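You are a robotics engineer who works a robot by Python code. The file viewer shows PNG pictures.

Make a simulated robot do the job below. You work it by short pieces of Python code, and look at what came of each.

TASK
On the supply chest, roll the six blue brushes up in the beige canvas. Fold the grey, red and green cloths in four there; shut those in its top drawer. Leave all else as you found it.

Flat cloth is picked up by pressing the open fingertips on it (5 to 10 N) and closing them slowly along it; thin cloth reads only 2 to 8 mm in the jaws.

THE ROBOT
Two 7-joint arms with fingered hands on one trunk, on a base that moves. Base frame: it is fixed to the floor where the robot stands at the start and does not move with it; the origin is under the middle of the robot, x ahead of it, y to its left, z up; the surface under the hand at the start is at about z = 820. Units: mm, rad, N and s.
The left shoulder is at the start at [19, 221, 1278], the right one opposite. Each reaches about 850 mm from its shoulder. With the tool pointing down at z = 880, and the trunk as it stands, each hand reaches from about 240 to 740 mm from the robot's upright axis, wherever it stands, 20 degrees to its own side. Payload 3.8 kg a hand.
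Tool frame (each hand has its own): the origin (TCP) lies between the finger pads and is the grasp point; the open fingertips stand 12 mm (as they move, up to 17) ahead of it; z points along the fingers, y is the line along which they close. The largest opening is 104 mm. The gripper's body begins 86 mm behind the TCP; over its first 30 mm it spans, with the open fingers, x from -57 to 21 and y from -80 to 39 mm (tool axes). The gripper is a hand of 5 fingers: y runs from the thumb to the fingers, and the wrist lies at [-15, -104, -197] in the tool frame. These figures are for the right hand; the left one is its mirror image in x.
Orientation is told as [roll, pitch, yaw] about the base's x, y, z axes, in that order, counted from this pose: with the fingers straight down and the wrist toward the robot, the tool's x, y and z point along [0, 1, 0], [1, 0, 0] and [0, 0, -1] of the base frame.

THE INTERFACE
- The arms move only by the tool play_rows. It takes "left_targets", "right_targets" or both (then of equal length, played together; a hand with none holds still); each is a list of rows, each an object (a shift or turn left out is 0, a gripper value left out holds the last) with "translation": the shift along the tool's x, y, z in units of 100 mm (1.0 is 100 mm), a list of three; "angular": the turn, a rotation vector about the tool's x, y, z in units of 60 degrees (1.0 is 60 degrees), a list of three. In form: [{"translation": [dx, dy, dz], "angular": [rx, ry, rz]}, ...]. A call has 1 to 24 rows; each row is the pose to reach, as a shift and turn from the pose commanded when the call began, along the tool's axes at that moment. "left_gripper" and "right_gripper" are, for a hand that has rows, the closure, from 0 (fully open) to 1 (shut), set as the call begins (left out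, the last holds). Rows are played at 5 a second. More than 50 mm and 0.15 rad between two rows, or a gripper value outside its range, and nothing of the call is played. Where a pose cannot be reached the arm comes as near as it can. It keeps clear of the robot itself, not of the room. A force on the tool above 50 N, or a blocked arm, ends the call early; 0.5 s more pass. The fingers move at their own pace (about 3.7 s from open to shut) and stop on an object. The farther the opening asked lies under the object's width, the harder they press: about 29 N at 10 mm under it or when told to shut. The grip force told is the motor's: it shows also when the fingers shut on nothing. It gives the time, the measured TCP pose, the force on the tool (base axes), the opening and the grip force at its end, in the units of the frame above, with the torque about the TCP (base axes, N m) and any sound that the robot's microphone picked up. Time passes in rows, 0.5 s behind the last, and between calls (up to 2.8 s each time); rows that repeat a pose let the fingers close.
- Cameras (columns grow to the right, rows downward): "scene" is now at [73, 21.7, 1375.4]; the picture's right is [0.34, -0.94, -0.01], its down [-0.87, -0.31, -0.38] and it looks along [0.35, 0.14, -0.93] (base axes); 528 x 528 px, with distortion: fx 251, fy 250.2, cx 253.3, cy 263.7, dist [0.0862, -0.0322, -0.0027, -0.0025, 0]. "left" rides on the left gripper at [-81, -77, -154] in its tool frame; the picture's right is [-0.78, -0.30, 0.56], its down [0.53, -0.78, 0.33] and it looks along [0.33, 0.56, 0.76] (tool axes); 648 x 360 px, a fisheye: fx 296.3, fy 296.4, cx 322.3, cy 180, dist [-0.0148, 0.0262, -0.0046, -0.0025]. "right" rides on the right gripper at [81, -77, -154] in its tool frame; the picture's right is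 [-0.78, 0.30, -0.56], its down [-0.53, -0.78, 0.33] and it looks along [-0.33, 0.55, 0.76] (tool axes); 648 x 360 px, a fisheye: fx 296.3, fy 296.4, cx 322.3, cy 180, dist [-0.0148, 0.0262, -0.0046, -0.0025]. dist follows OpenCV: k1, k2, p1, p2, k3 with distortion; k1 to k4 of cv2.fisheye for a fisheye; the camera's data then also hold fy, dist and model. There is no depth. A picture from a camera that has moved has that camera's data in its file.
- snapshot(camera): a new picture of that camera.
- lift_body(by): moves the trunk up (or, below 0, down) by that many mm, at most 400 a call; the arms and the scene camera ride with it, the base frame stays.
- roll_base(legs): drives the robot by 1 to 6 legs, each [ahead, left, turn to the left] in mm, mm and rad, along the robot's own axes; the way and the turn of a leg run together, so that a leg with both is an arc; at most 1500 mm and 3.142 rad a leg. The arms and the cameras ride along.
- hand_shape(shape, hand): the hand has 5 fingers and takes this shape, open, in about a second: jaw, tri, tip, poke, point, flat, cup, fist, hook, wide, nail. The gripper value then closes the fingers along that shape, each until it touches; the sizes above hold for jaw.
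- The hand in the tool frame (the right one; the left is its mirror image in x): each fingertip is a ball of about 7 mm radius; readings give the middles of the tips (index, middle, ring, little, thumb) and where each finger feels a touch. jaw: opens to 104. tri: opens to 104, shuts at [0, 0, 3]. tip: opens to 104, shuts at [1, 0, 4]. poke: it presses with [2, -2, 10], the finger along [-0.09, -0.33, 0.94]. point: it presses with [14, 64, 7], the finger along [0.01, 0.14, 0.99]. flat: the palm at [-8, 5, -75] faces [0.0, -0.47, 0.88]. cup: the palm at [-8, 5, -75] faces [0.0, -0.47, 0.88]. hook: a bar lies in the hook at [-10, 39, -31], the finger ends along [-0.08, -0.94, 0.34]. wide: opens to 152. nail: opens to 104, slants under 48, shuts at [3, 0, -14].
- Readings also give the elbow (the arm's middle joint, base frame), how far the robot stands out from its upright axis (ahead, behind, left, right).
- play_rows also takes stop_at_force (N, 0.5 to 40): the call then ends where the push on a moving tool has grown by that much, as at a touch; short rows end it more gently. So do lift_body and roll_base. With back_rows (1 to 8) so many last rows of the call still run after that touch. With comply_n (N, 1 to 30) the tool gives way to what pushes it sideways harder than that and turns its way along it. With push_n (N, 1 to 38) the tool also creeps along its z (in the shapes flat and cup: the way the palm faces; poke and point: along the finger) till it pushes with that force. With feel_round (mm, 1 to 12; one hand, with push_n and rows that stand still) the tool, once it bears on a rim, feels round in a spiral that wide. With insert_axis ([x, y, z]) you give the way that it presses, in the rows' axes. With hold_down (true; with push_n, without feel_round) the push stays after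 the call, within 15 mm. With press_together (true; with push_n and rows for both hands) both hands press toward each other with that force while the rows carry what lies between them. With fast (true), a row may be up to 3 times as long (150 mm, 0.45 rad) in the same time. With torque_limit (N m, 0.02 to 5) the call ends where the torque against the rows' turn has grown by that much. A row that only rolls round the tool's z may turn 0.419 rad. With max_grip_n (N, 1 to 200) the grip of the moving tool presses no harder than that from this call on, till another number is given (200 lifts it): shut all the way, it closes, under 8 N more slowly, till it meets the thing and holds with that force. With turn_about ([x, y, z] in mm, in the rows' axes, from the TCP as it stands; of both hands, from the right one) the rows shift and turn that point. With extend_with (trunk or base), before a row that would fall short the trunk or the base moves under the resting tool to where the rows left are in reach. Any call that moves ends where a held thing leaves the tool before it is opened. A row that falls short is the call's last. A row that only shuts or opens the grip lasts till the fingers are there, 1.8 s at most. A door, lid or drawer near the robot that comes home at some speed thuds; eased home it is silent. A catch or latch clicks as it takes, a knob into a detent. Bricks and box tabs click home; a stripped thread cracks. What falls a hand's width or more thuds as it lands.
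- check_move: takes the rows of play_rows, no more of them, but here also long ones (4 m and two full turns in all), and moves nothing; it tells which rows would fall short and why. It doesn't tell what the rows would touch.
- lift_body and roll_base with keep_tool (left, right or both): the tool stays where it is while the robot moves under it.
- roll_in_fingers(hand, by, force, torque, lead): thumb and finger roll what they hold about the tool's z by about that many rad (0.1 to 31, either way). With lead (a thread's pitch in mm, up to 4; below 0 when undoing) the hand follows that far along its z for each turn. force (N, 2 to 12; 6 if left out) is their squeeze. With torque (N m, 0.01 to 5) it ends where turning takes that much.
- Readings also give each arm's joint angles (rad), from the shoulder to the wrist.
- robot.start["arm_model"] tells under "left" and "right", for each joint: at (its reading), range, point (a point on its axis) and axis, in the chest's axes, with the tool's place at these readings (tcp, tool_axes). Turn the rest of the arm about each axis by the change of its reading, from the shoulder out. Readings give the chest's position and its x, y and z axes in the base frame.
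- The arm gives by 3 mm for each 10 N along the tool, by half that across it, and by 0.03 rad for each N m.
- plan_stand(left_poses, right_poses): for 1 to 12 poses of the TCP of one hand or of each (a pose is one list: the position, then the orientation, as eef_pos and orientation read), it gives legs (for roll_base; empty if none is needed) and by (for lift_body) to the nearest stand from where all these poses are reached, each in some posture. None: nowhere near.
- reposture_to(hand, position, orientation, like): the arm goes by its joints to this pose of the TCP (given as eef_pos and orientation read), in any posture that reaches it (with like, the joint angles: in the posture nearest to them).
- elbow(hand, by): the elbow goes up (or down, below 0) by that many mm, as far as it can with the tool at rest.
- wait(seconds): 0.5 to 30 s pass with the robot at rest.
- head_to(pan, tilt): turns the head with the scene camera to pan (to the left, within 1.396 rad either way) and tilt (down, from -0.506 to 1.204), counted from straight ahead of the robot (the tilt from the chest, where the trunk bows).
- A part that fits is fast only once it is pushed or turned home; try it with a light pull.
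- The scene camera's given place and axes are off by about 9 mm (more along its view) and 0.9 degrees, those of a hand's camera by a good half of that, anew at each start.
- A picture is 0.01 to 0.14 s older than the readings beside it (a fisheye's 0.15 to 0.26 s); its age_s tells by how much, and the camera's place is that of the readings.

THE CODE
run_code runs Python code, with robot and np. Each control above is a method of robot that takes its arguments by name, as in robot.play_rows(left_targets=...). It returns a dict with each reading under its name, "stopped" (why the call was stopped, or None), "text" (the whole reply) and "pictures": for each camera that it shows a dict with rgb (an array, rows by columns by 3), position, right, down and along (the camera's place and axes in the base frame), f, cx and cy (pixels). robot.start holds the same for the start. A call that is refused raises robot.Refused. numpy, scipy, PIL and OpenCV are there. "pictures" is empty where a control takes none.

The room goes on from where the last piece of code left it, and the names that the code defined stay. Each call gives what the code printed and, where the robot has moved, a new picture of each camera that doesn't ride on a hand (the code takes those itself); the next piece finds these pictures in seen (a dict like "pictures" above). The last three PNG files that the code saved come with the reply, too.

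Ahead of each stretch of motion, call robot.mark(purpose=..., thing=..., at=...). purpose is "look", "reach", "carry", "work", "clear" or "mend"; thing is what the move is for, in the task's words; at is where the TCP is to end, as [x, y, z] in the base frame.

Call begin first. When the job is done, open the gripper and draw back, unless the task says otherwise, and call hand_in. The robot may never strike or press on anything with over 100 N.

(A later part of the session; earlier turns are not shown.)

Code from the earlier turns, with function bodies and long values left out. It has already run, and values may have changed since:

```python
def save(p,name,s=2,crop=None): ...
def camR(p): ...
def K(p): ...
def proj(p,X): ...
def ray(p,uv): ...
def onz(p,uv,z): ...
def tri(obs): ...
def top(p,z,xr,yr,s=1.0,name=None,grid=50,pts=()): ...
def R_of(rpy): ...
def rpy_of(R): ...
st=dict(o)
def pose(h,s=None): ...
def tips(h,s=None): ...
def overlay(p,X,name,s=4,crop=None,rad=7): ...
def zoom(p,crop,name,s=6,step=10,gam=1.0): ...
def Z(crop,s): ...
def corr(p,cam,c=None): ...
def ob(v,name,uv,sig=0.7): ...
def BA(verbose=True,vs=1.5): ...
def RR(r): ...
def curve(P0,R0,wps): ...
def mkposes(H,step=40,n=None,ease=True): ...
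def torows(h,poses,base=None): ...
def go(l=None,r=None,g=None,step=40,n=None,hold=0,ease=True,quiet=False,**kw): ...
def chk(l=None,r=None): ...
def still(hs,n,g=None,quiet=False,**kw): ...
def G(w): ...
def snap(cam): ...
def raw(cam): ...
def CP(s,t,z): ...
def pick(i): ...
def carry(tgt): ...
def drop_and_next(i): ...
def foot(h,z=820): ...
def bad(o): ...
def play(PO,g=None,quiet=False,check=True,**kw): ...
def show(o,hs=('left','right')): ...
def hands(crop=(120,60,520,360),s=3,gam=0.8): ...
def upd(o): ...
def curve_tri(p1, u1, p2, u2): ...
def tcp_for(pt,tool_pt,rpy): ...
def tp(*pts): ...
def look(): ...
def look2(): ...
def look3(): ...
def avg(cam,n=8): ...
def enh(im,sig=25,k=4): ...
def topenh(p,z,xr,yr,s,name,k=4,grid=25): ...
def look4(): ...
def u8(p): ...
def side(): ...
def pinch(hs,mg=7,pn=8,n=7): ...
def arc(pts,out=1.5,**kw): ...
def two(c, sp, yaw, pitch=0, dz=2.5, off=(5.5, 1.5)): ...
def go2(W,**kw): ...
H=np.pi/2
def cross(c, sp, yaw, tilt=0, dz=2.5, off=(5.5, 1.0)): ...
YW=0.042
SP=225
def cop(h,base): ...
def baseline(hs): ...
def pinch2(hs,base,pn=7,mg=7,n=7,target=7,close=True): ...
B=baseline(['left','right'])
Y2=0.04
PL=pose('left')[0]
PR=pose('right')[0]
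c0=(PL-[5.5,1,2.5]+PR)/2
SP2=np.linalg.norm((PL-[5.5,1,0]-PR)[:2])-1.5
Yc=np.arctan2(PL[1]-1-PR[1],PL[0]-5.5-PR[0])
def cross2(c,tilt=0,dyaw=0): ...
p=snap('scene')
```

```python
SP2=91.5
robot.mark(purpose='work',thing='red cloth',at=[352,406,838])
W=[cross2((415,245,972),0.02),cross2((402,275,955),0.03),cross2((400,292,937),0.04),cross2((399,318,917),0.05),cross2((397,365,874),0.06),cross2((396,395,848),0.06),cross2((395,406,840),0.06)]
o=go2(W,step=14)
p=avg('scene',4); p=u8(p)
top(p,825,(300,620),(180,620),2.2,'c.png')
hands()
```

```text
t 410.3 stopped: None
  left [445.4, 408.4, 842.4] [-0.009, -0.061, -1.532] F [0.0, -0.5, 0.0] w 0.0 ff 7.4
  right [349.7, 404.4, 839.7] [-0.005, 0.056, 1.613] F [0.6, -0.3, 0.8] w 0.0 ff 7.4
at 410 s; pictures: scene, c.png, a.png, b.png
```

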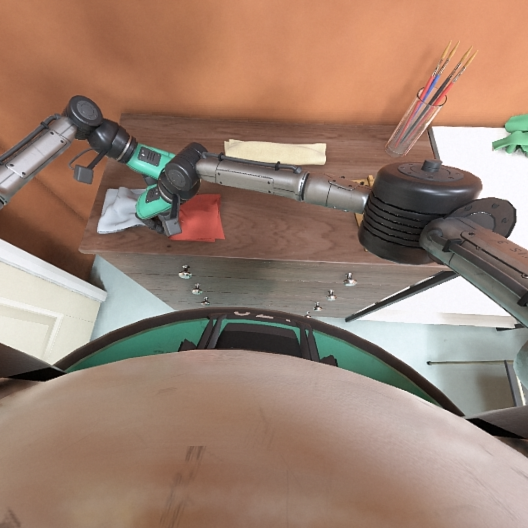

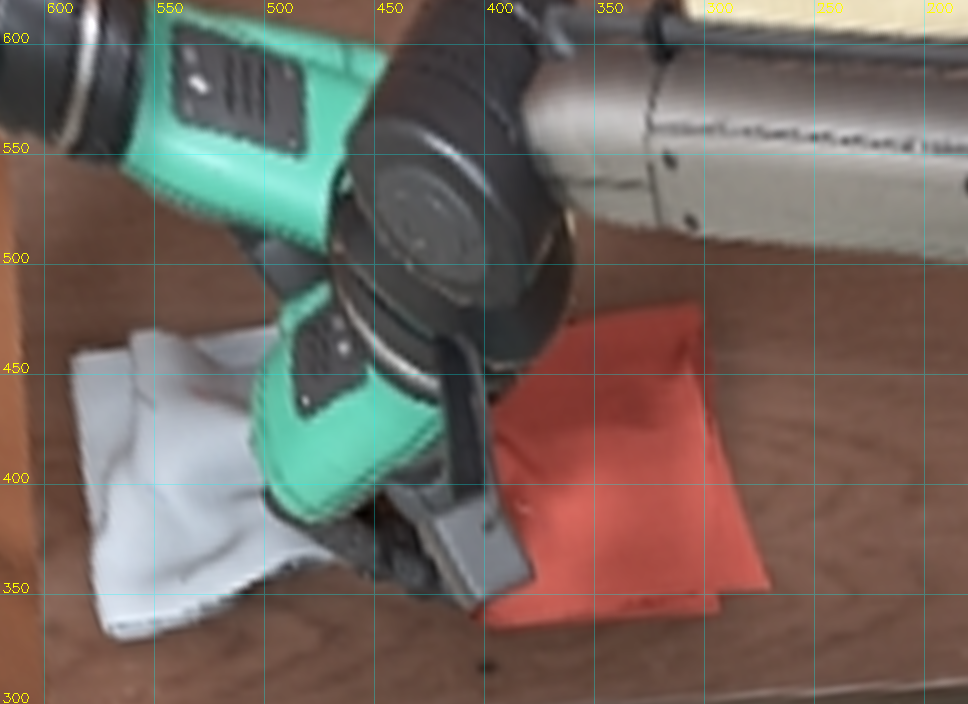

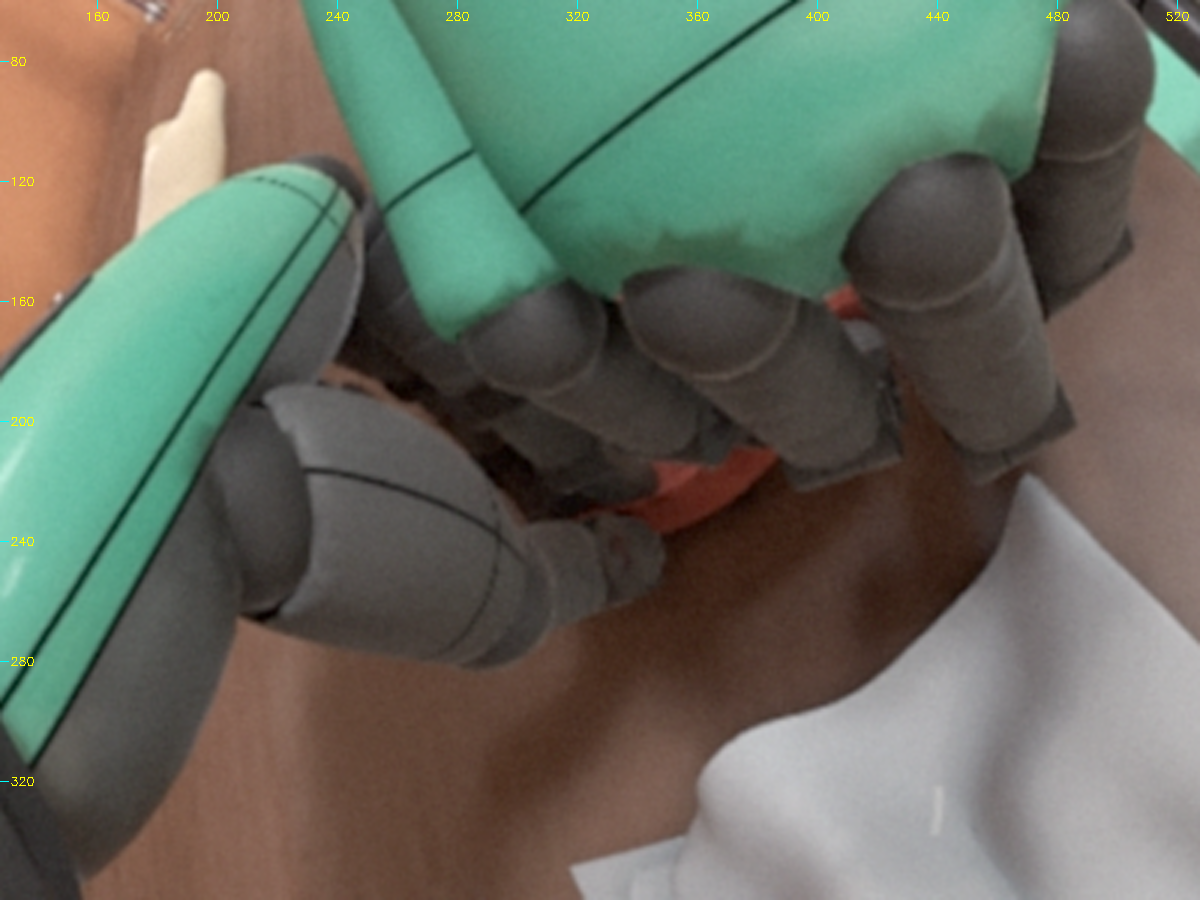

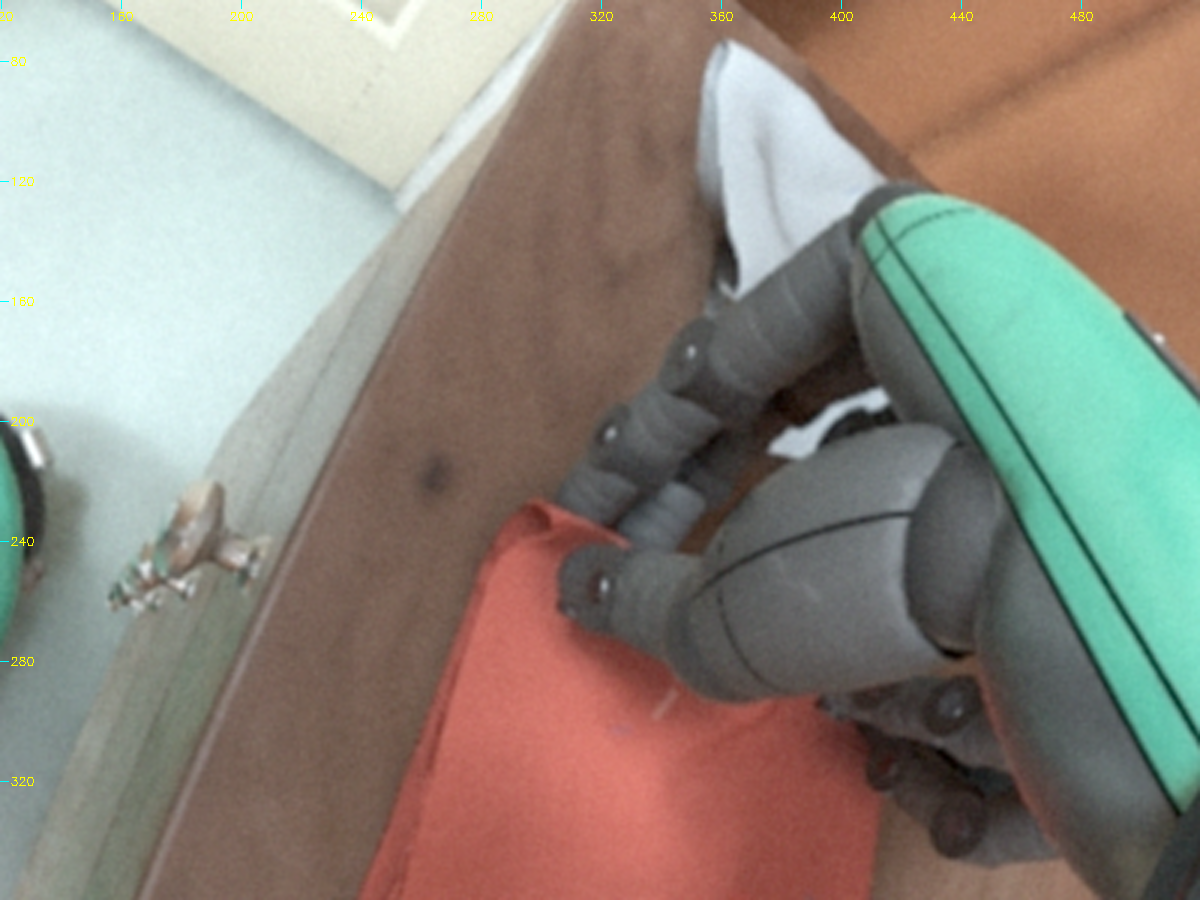

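```python
p=u8(avg('scene',8))
top(p,824,(320,500),(255,420),5.5,'c.png',grid=25)
zoom(raw('right'),(180,200,460,360),'b.png',4,40,0.8)
```

```text
at 410 s; pictures: c.png, b.png
```

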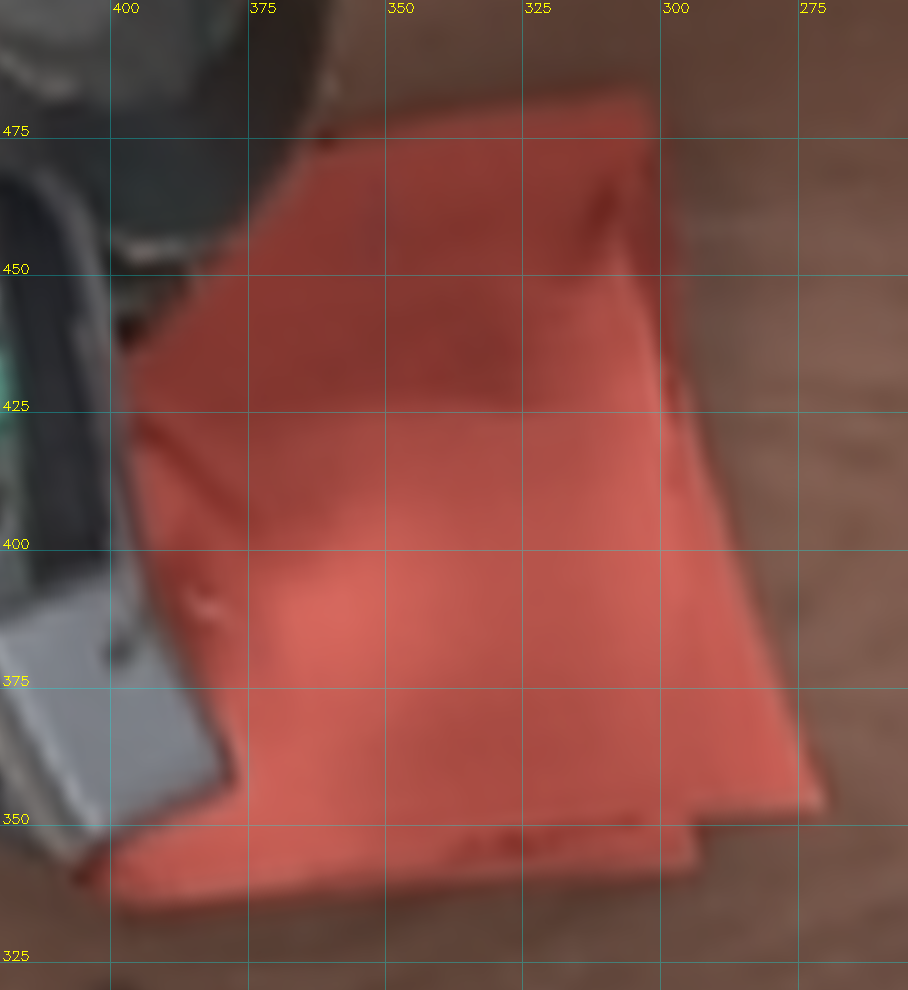

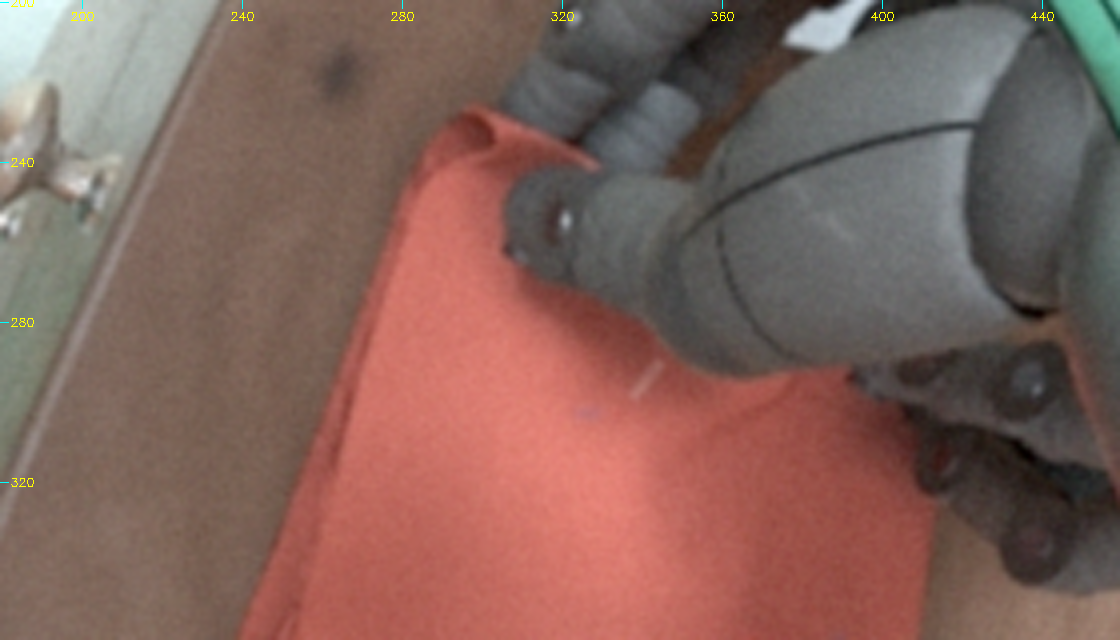

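```python
robot.mark(purpose='clear',thing='red cloth',at=[350,418,846])
o=go2([cross2((395,419,845),0.06)],n=5,hold=1,g=G(22))
o=go(l=[((450,424,880),[0,-0.05,-H+Y2]),((480,470,960),[0,0,-1.2])],r=[((348,415,878),[0,0.05,H+Y2]),((350,330,955),[0,0,1.3])],step=25)
p=u8(avg('scene',6))
top(p,824,(310,510),(255,610),3.4,'c.png',grid=25)
hands()
```

```text
t 411.7 stopped: None
  left [447.0, 421.8, 846.9] [0.0, -0.059, -1.534] F [0.3, 0.0, -0.2] w 22.8 ff 0.1
  right [349.1, 416.9, 844.5] [0.005, 0.065, 1.612] F [0.3, -0.2, -0.3] w 22.4 ff 0.2
t 413.7 stopped: None
  left [479.4, 469.9, 960.1] [0.0, 0.002, -1.197] F [0.3, 0.1, -0.4] w 22.8 ff 0.0
  right [350.0, 329.5, 955.4] [-0.003, -0.004, 1.299] F [0.6, -0.2, -0.5] w 22.4 ff 0.1
at 414 s; pictures: scene, c.png, a.png, b.png
```

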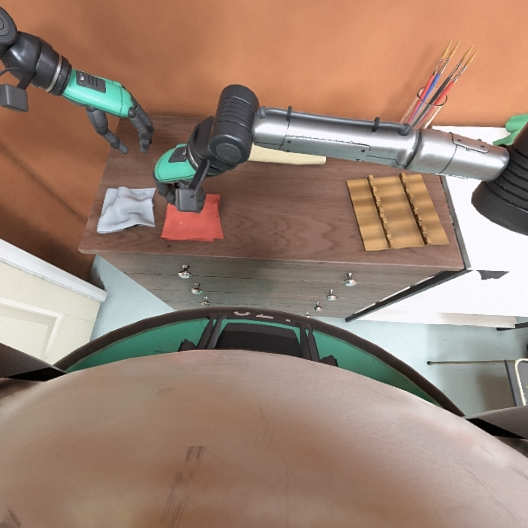

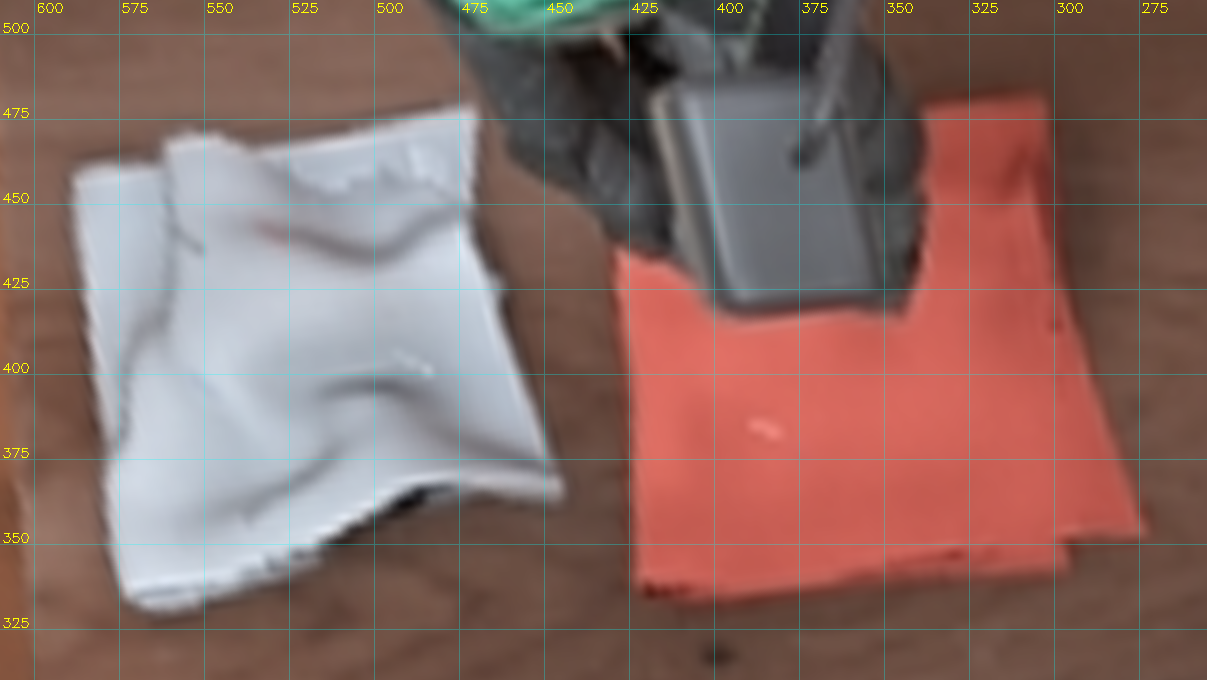

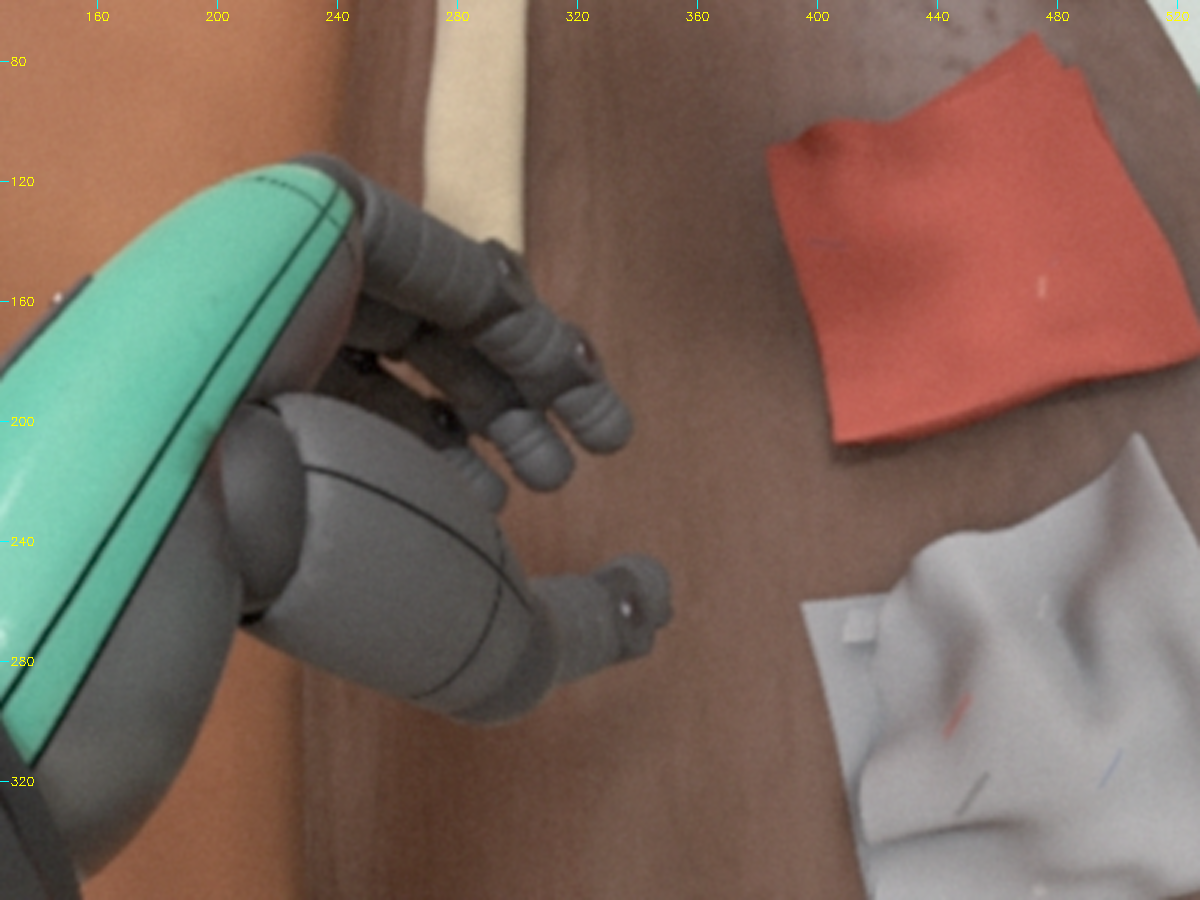

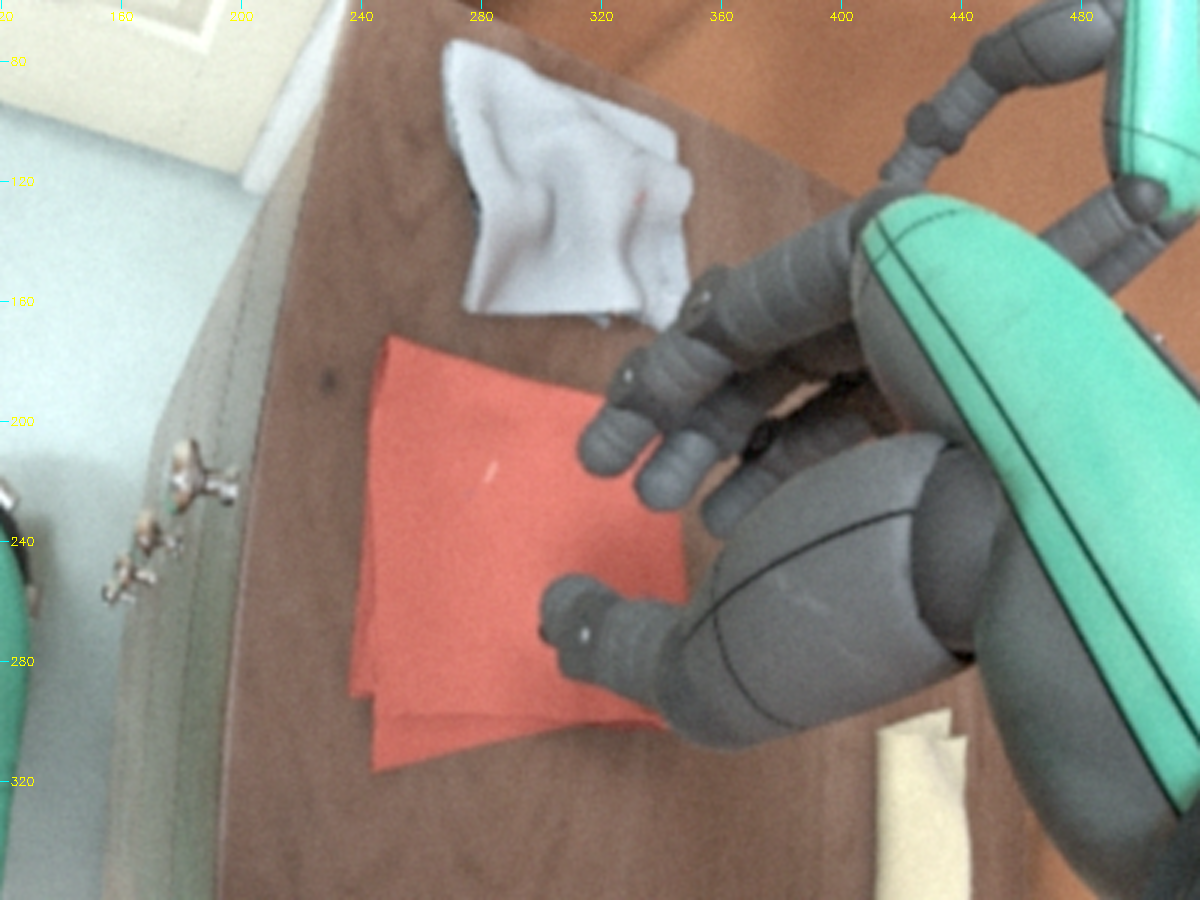

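```python
pl=u8(avg('left',6)); pr=u8(avg('right',6))
zoom(pl,(370,180,600,360),'a.png',5,20,1.0)
zoom(pr,(250,60,370,185),'b.png',8,20,1.0)
top(pl,826,(310,510),(420,610),5,'c.png',grid=25)
```

```text
at 414 s; pictures: a.png, b.png, c.png
```

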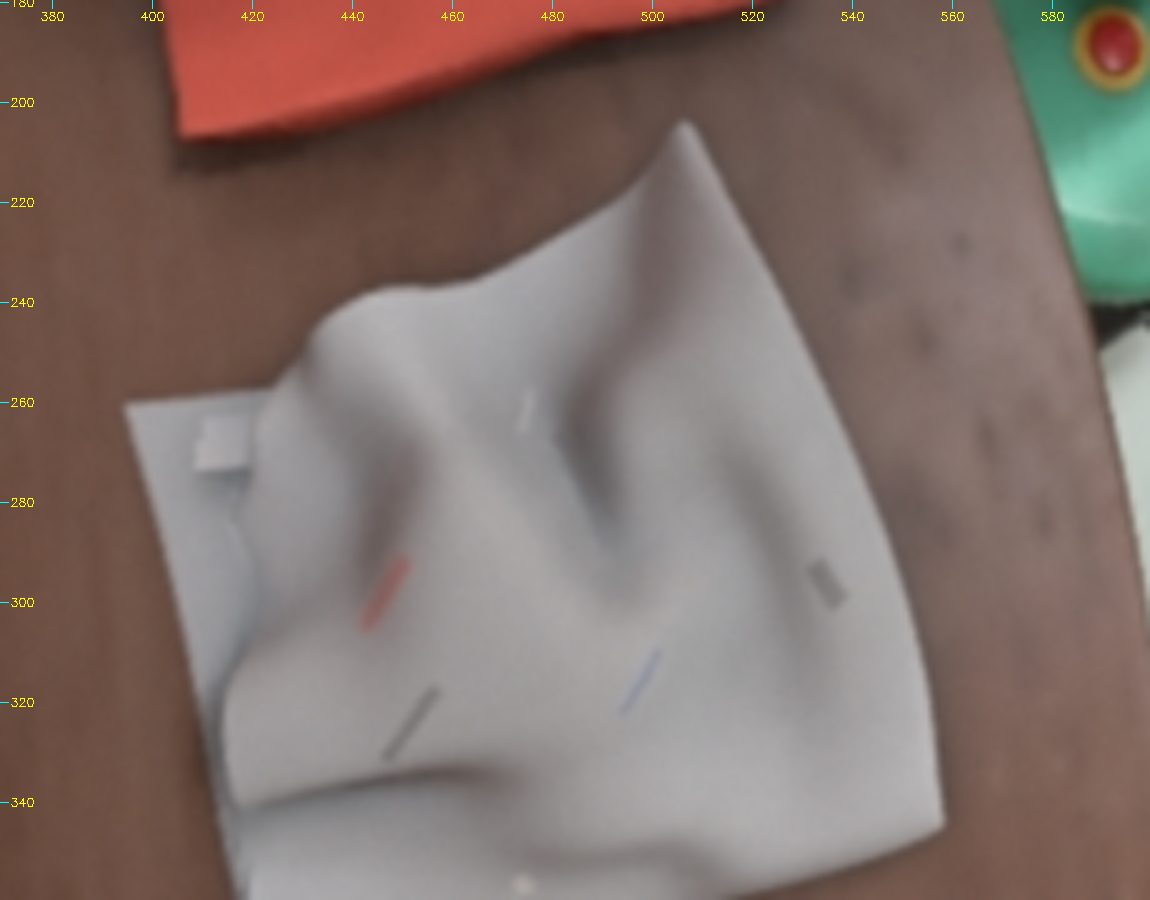

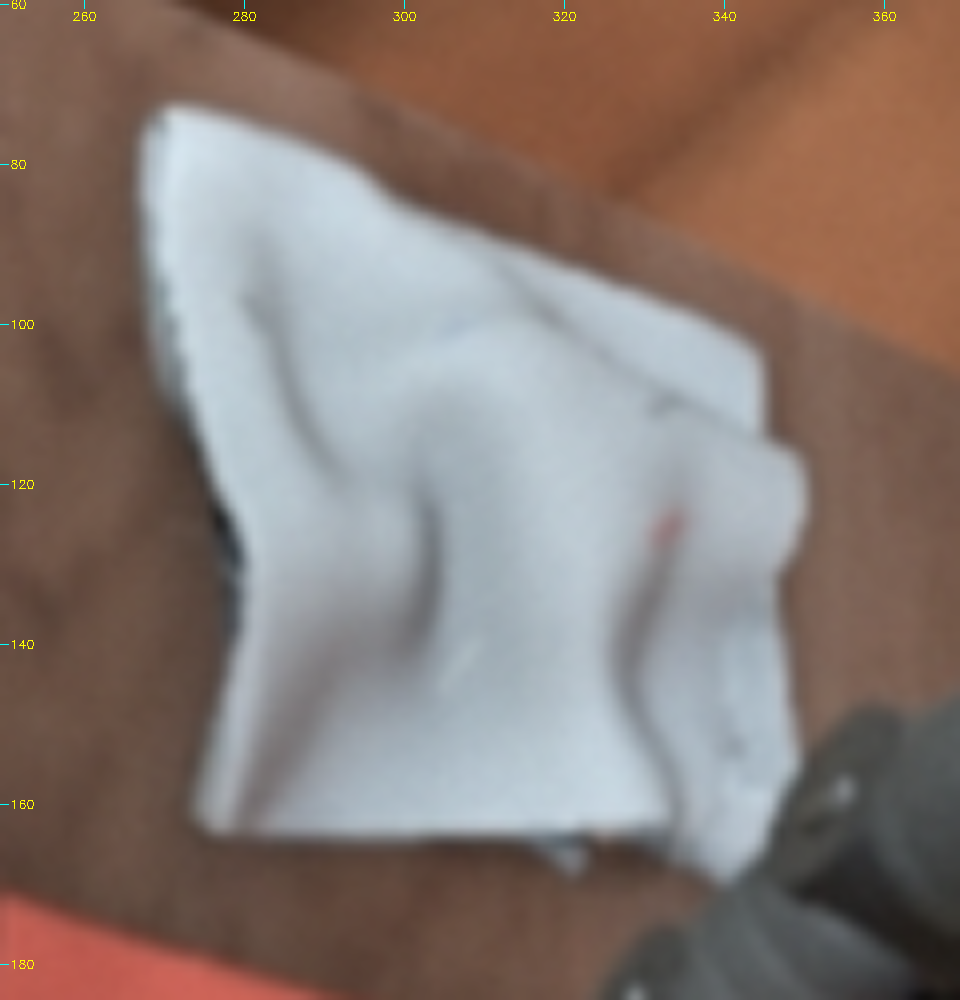

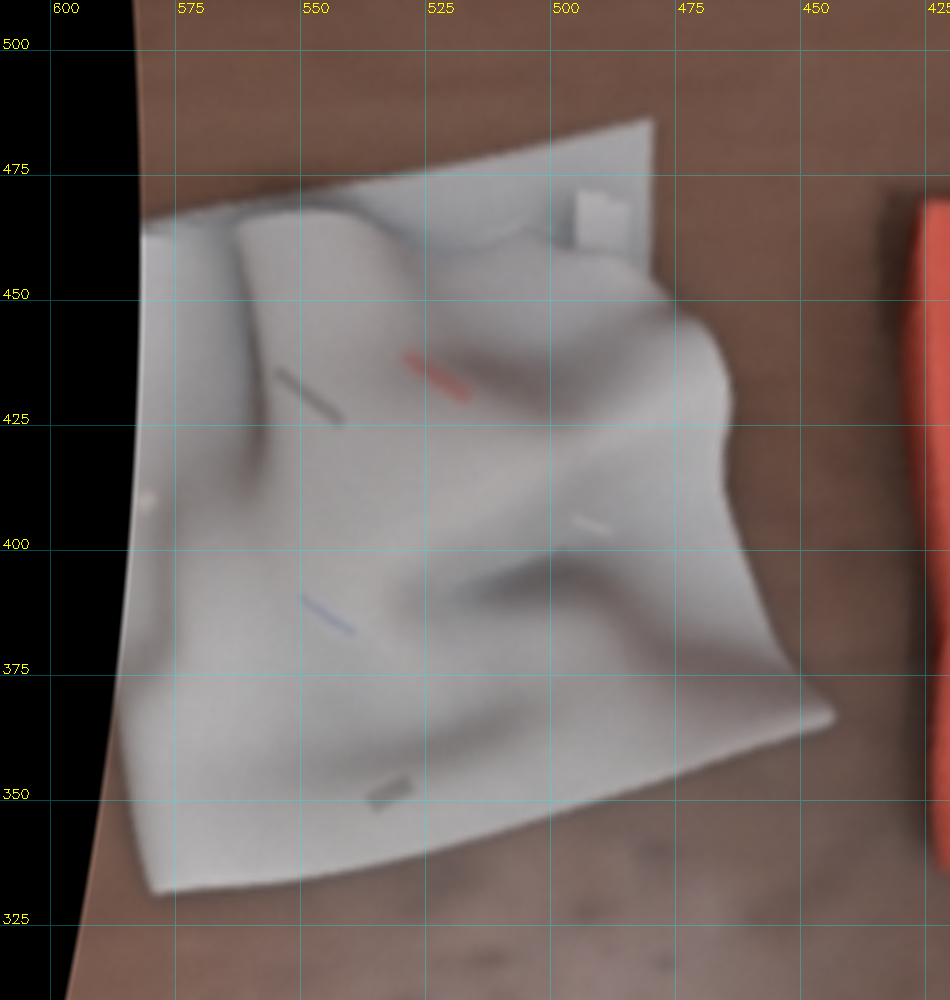

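```python
robot.mark(purpose='mend',thing='grey cloth',at=[352,568,865])
o=upd(robot.roll_base(legs=[[0,135,0]])); show(o); print(st['robot x, y, heading'])
SP2=92; DY=0.075
c0=np.array([398,574,866])
W=[cross2(c0+[0,-25,55],0.04,DY),cross2(c0,0.05,DY)]
o=go2(W,step=30,g=G(28))
print(st['left_elbow'],st['stands out'])
pl=u8(avg('left',3)); pr=u8(avg('right',3))
top(pl,828,(310,510),(470,630),5,'a.png',grid=25,pts=tips('left'))
top(pr,828,(310,510),(470,630),5,'b.png',grid=25,pts=tips('right'))
```

```text
t 415.8 stopped: None
  left [478.4, 604.3, 960.1] [0.0, 0.002, -1.199] F [0.2, -0.4, -0.4] w 22.8 ff 0.0
  right [349.6, 464.5, 955.1] [-0.003, -0.002, 1.3] F [0.1, -0.6, -0.2] w 22.4 ff 0.0
[-3.8, 304.7, 0.003]
t 418.1 stopped: None
  left [449.1, 580.2, 868.0] [0.0, -0.051, -1.457] F [0.3, 0.2, -0.2] w 28.4 ff 0.1
  right [351.8, 568.3, 865.5] [0.003, 0.054, 1.689] F [0.5, -0.2, -0.5] w 27.6 ff 0.1
[127.1, 732.0, 1102.9] [520.0, 320.0, 500.0, 300.0]
at 418 s; pictures: scene, a.png, b.png
```

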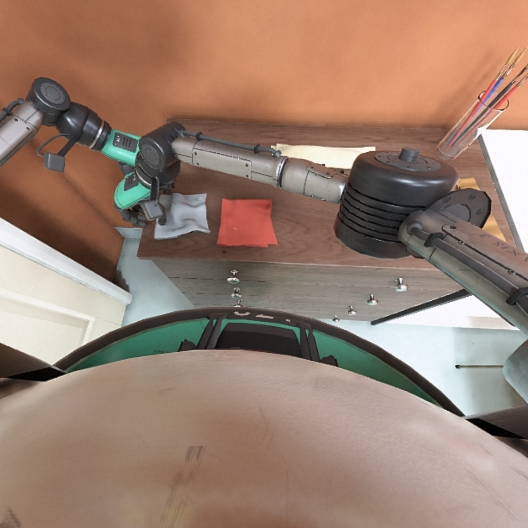

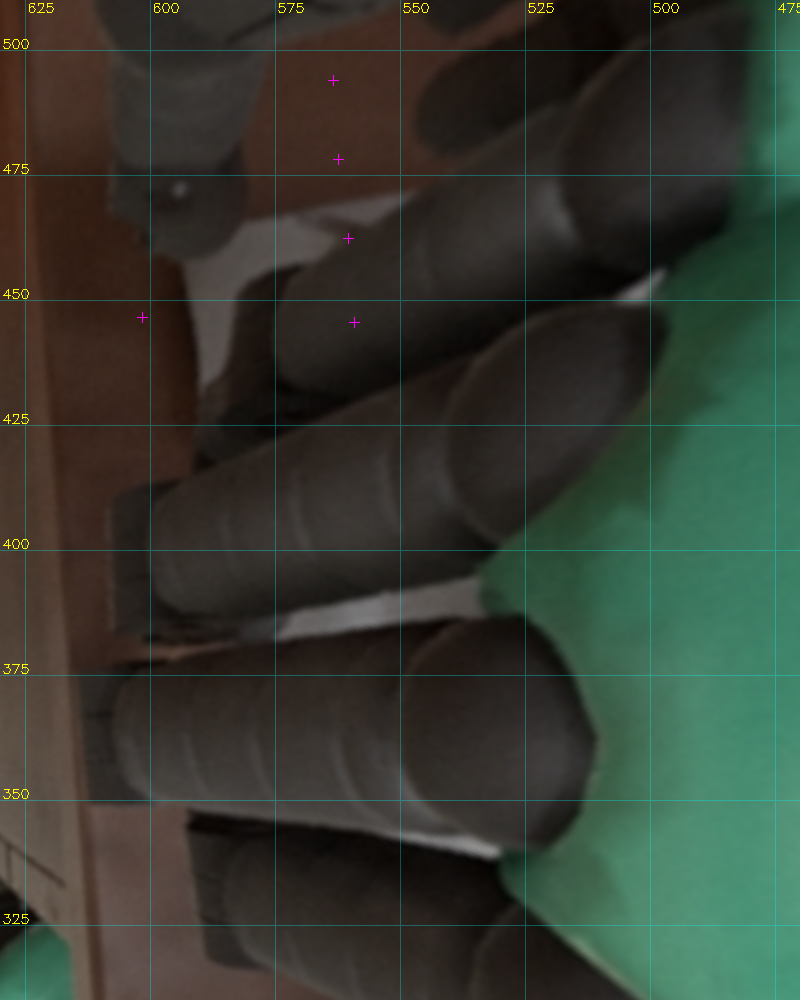

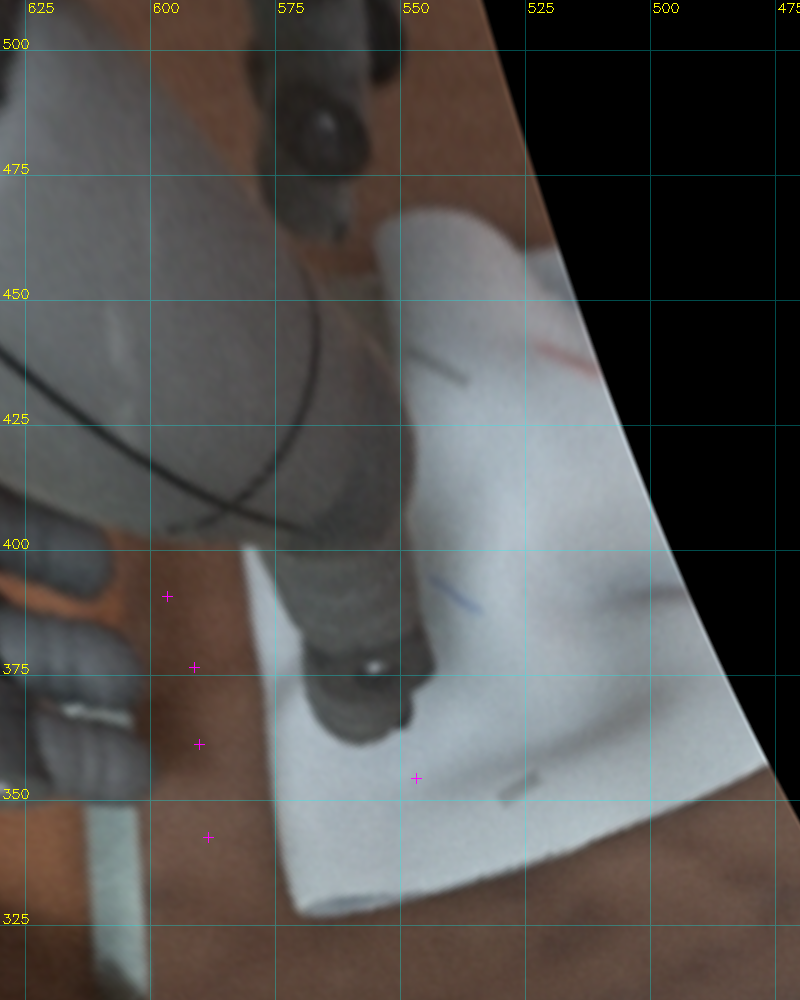

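```python
B=baseline(('left','right'))
robot.mark(purpose='mend',thing='grey cloth',at=[351,567,836])
o=go(l=[((449,582,840),[0,-0.05,-H+Y2+DY])],r=[((351,567,838),[0,0.05,H+Y2+DY])],step=12)
o=still(('left','right'),3,push_n=5,quiet=True); show(o)
for h in ('left','right'): print(h,cop(h,B))
o=still(('left','right'),6,g=1,push_n=5,max_grip_n=7)
hands()
```

```text
t 419.2 stopped: None
  left [448.9, 581.6, 840.6] [0.0, -0.051, -1.457] F [0.4, 0.1, -0.1] w 28.4 ff 0.0
  right [351.0, 567.0, 838.7] [-0.005, 0.045, 1.681] F [0.7, 0.0, -0.6] w 27.6 ff 0.1
t 420.3 stopped: None
  left [449.3, 581.0, 835.9] [0.002, -0.052, -1.457] F [-0.1, 0.7, 3.4] w 28.6 ff 0.0
  right [350.9, 567.0, 832.7] [-0.005, 0.045, 1.681] F [0.7, -0.2, 2.2] w 27.9 ff 0.1
  * left_mean force [0.2, 0.53, 1.58]
  * right_mean force [0.63, -0.18, 0.5]
left (7.48159662761607, 3.1690248477469916, np.float64(3.6))
right (-26.466889821472225, -3.6952422171168826, np.float64(2.7))
t 424.0 stopped: None
  left [449.1, 581.2, 836.8] [0.002, -0.052, -1.457] F [-0.9, -0.5, 5.8] w 0.0 ff 6.8
  right [350.6, 567.2, 833.2] [-0.007, 0.045, 1.682] F [1.1, 0.7, 5.4] w 0.0 ff 6.9
  * left_mean force [-0.39, 0.51, 4.9]
  * right_mean force [0.86, 0.45, 5.18]
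at 424 s; pictures: scene, a.png, b.png
```

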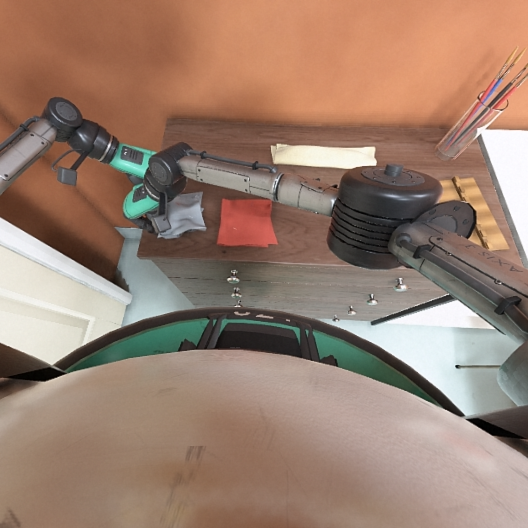

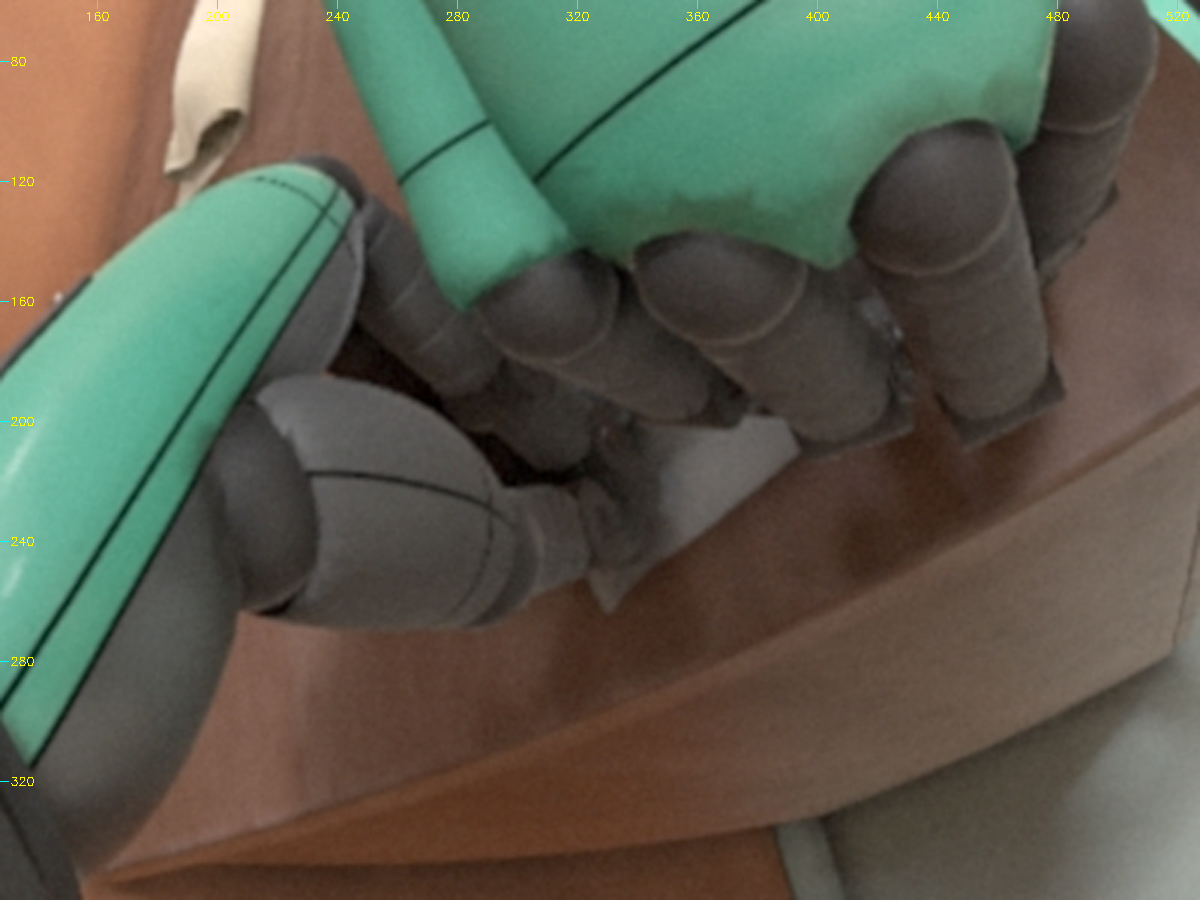

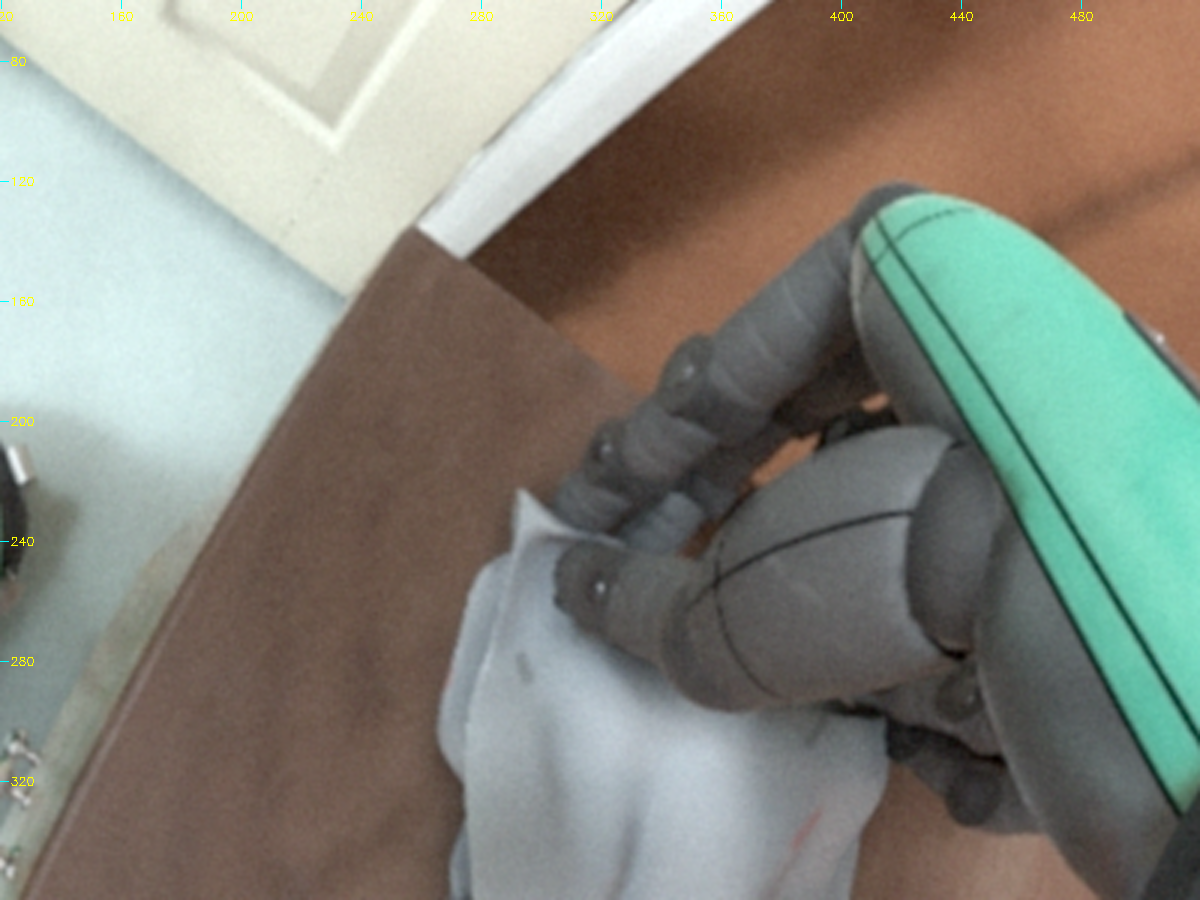

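```python
print(st['left_fingertips'],st['right_fingertips'])
robot.mark(purpose='mend',thing='grey cloth',at=[352,555,885])
o=go(l=[((450.5,570,888),[0,-0.05,-H+Y2+DY])],r=[((351.5,555,885),[0,0.05,H+Y2+DY])],step=14)
hands()
```

```text
[[-6.6, 0.7, 4.2], [11.3, -0.5, 2.3], [28.4, -0.2, 0.0], [43.1, 1.8, -11.9], [2.3, -4.0, 4.1]] [[5.8, 2.9, 3.9], [-10.8, 4.8, 4.5], [-27.4, -0.2, -0.1], [-42.1, 1.9, -12.2], [-1.6, -11.3, 2.7]]
t 425.4 stopped: None
  left [450.6, 570.5, 884.9] [0.0, -0.051, -1.457] F [0.3, 0.2, -0.5] w 0.0 ff 2.9
  right [352.5, 554.1, 882.2] [0.004, 0.052, 1.688] F [0.8, 0.0, -0.9] w 0.0 ff 6.6
at 426 s; pictures: scene, a.png, b.png
```

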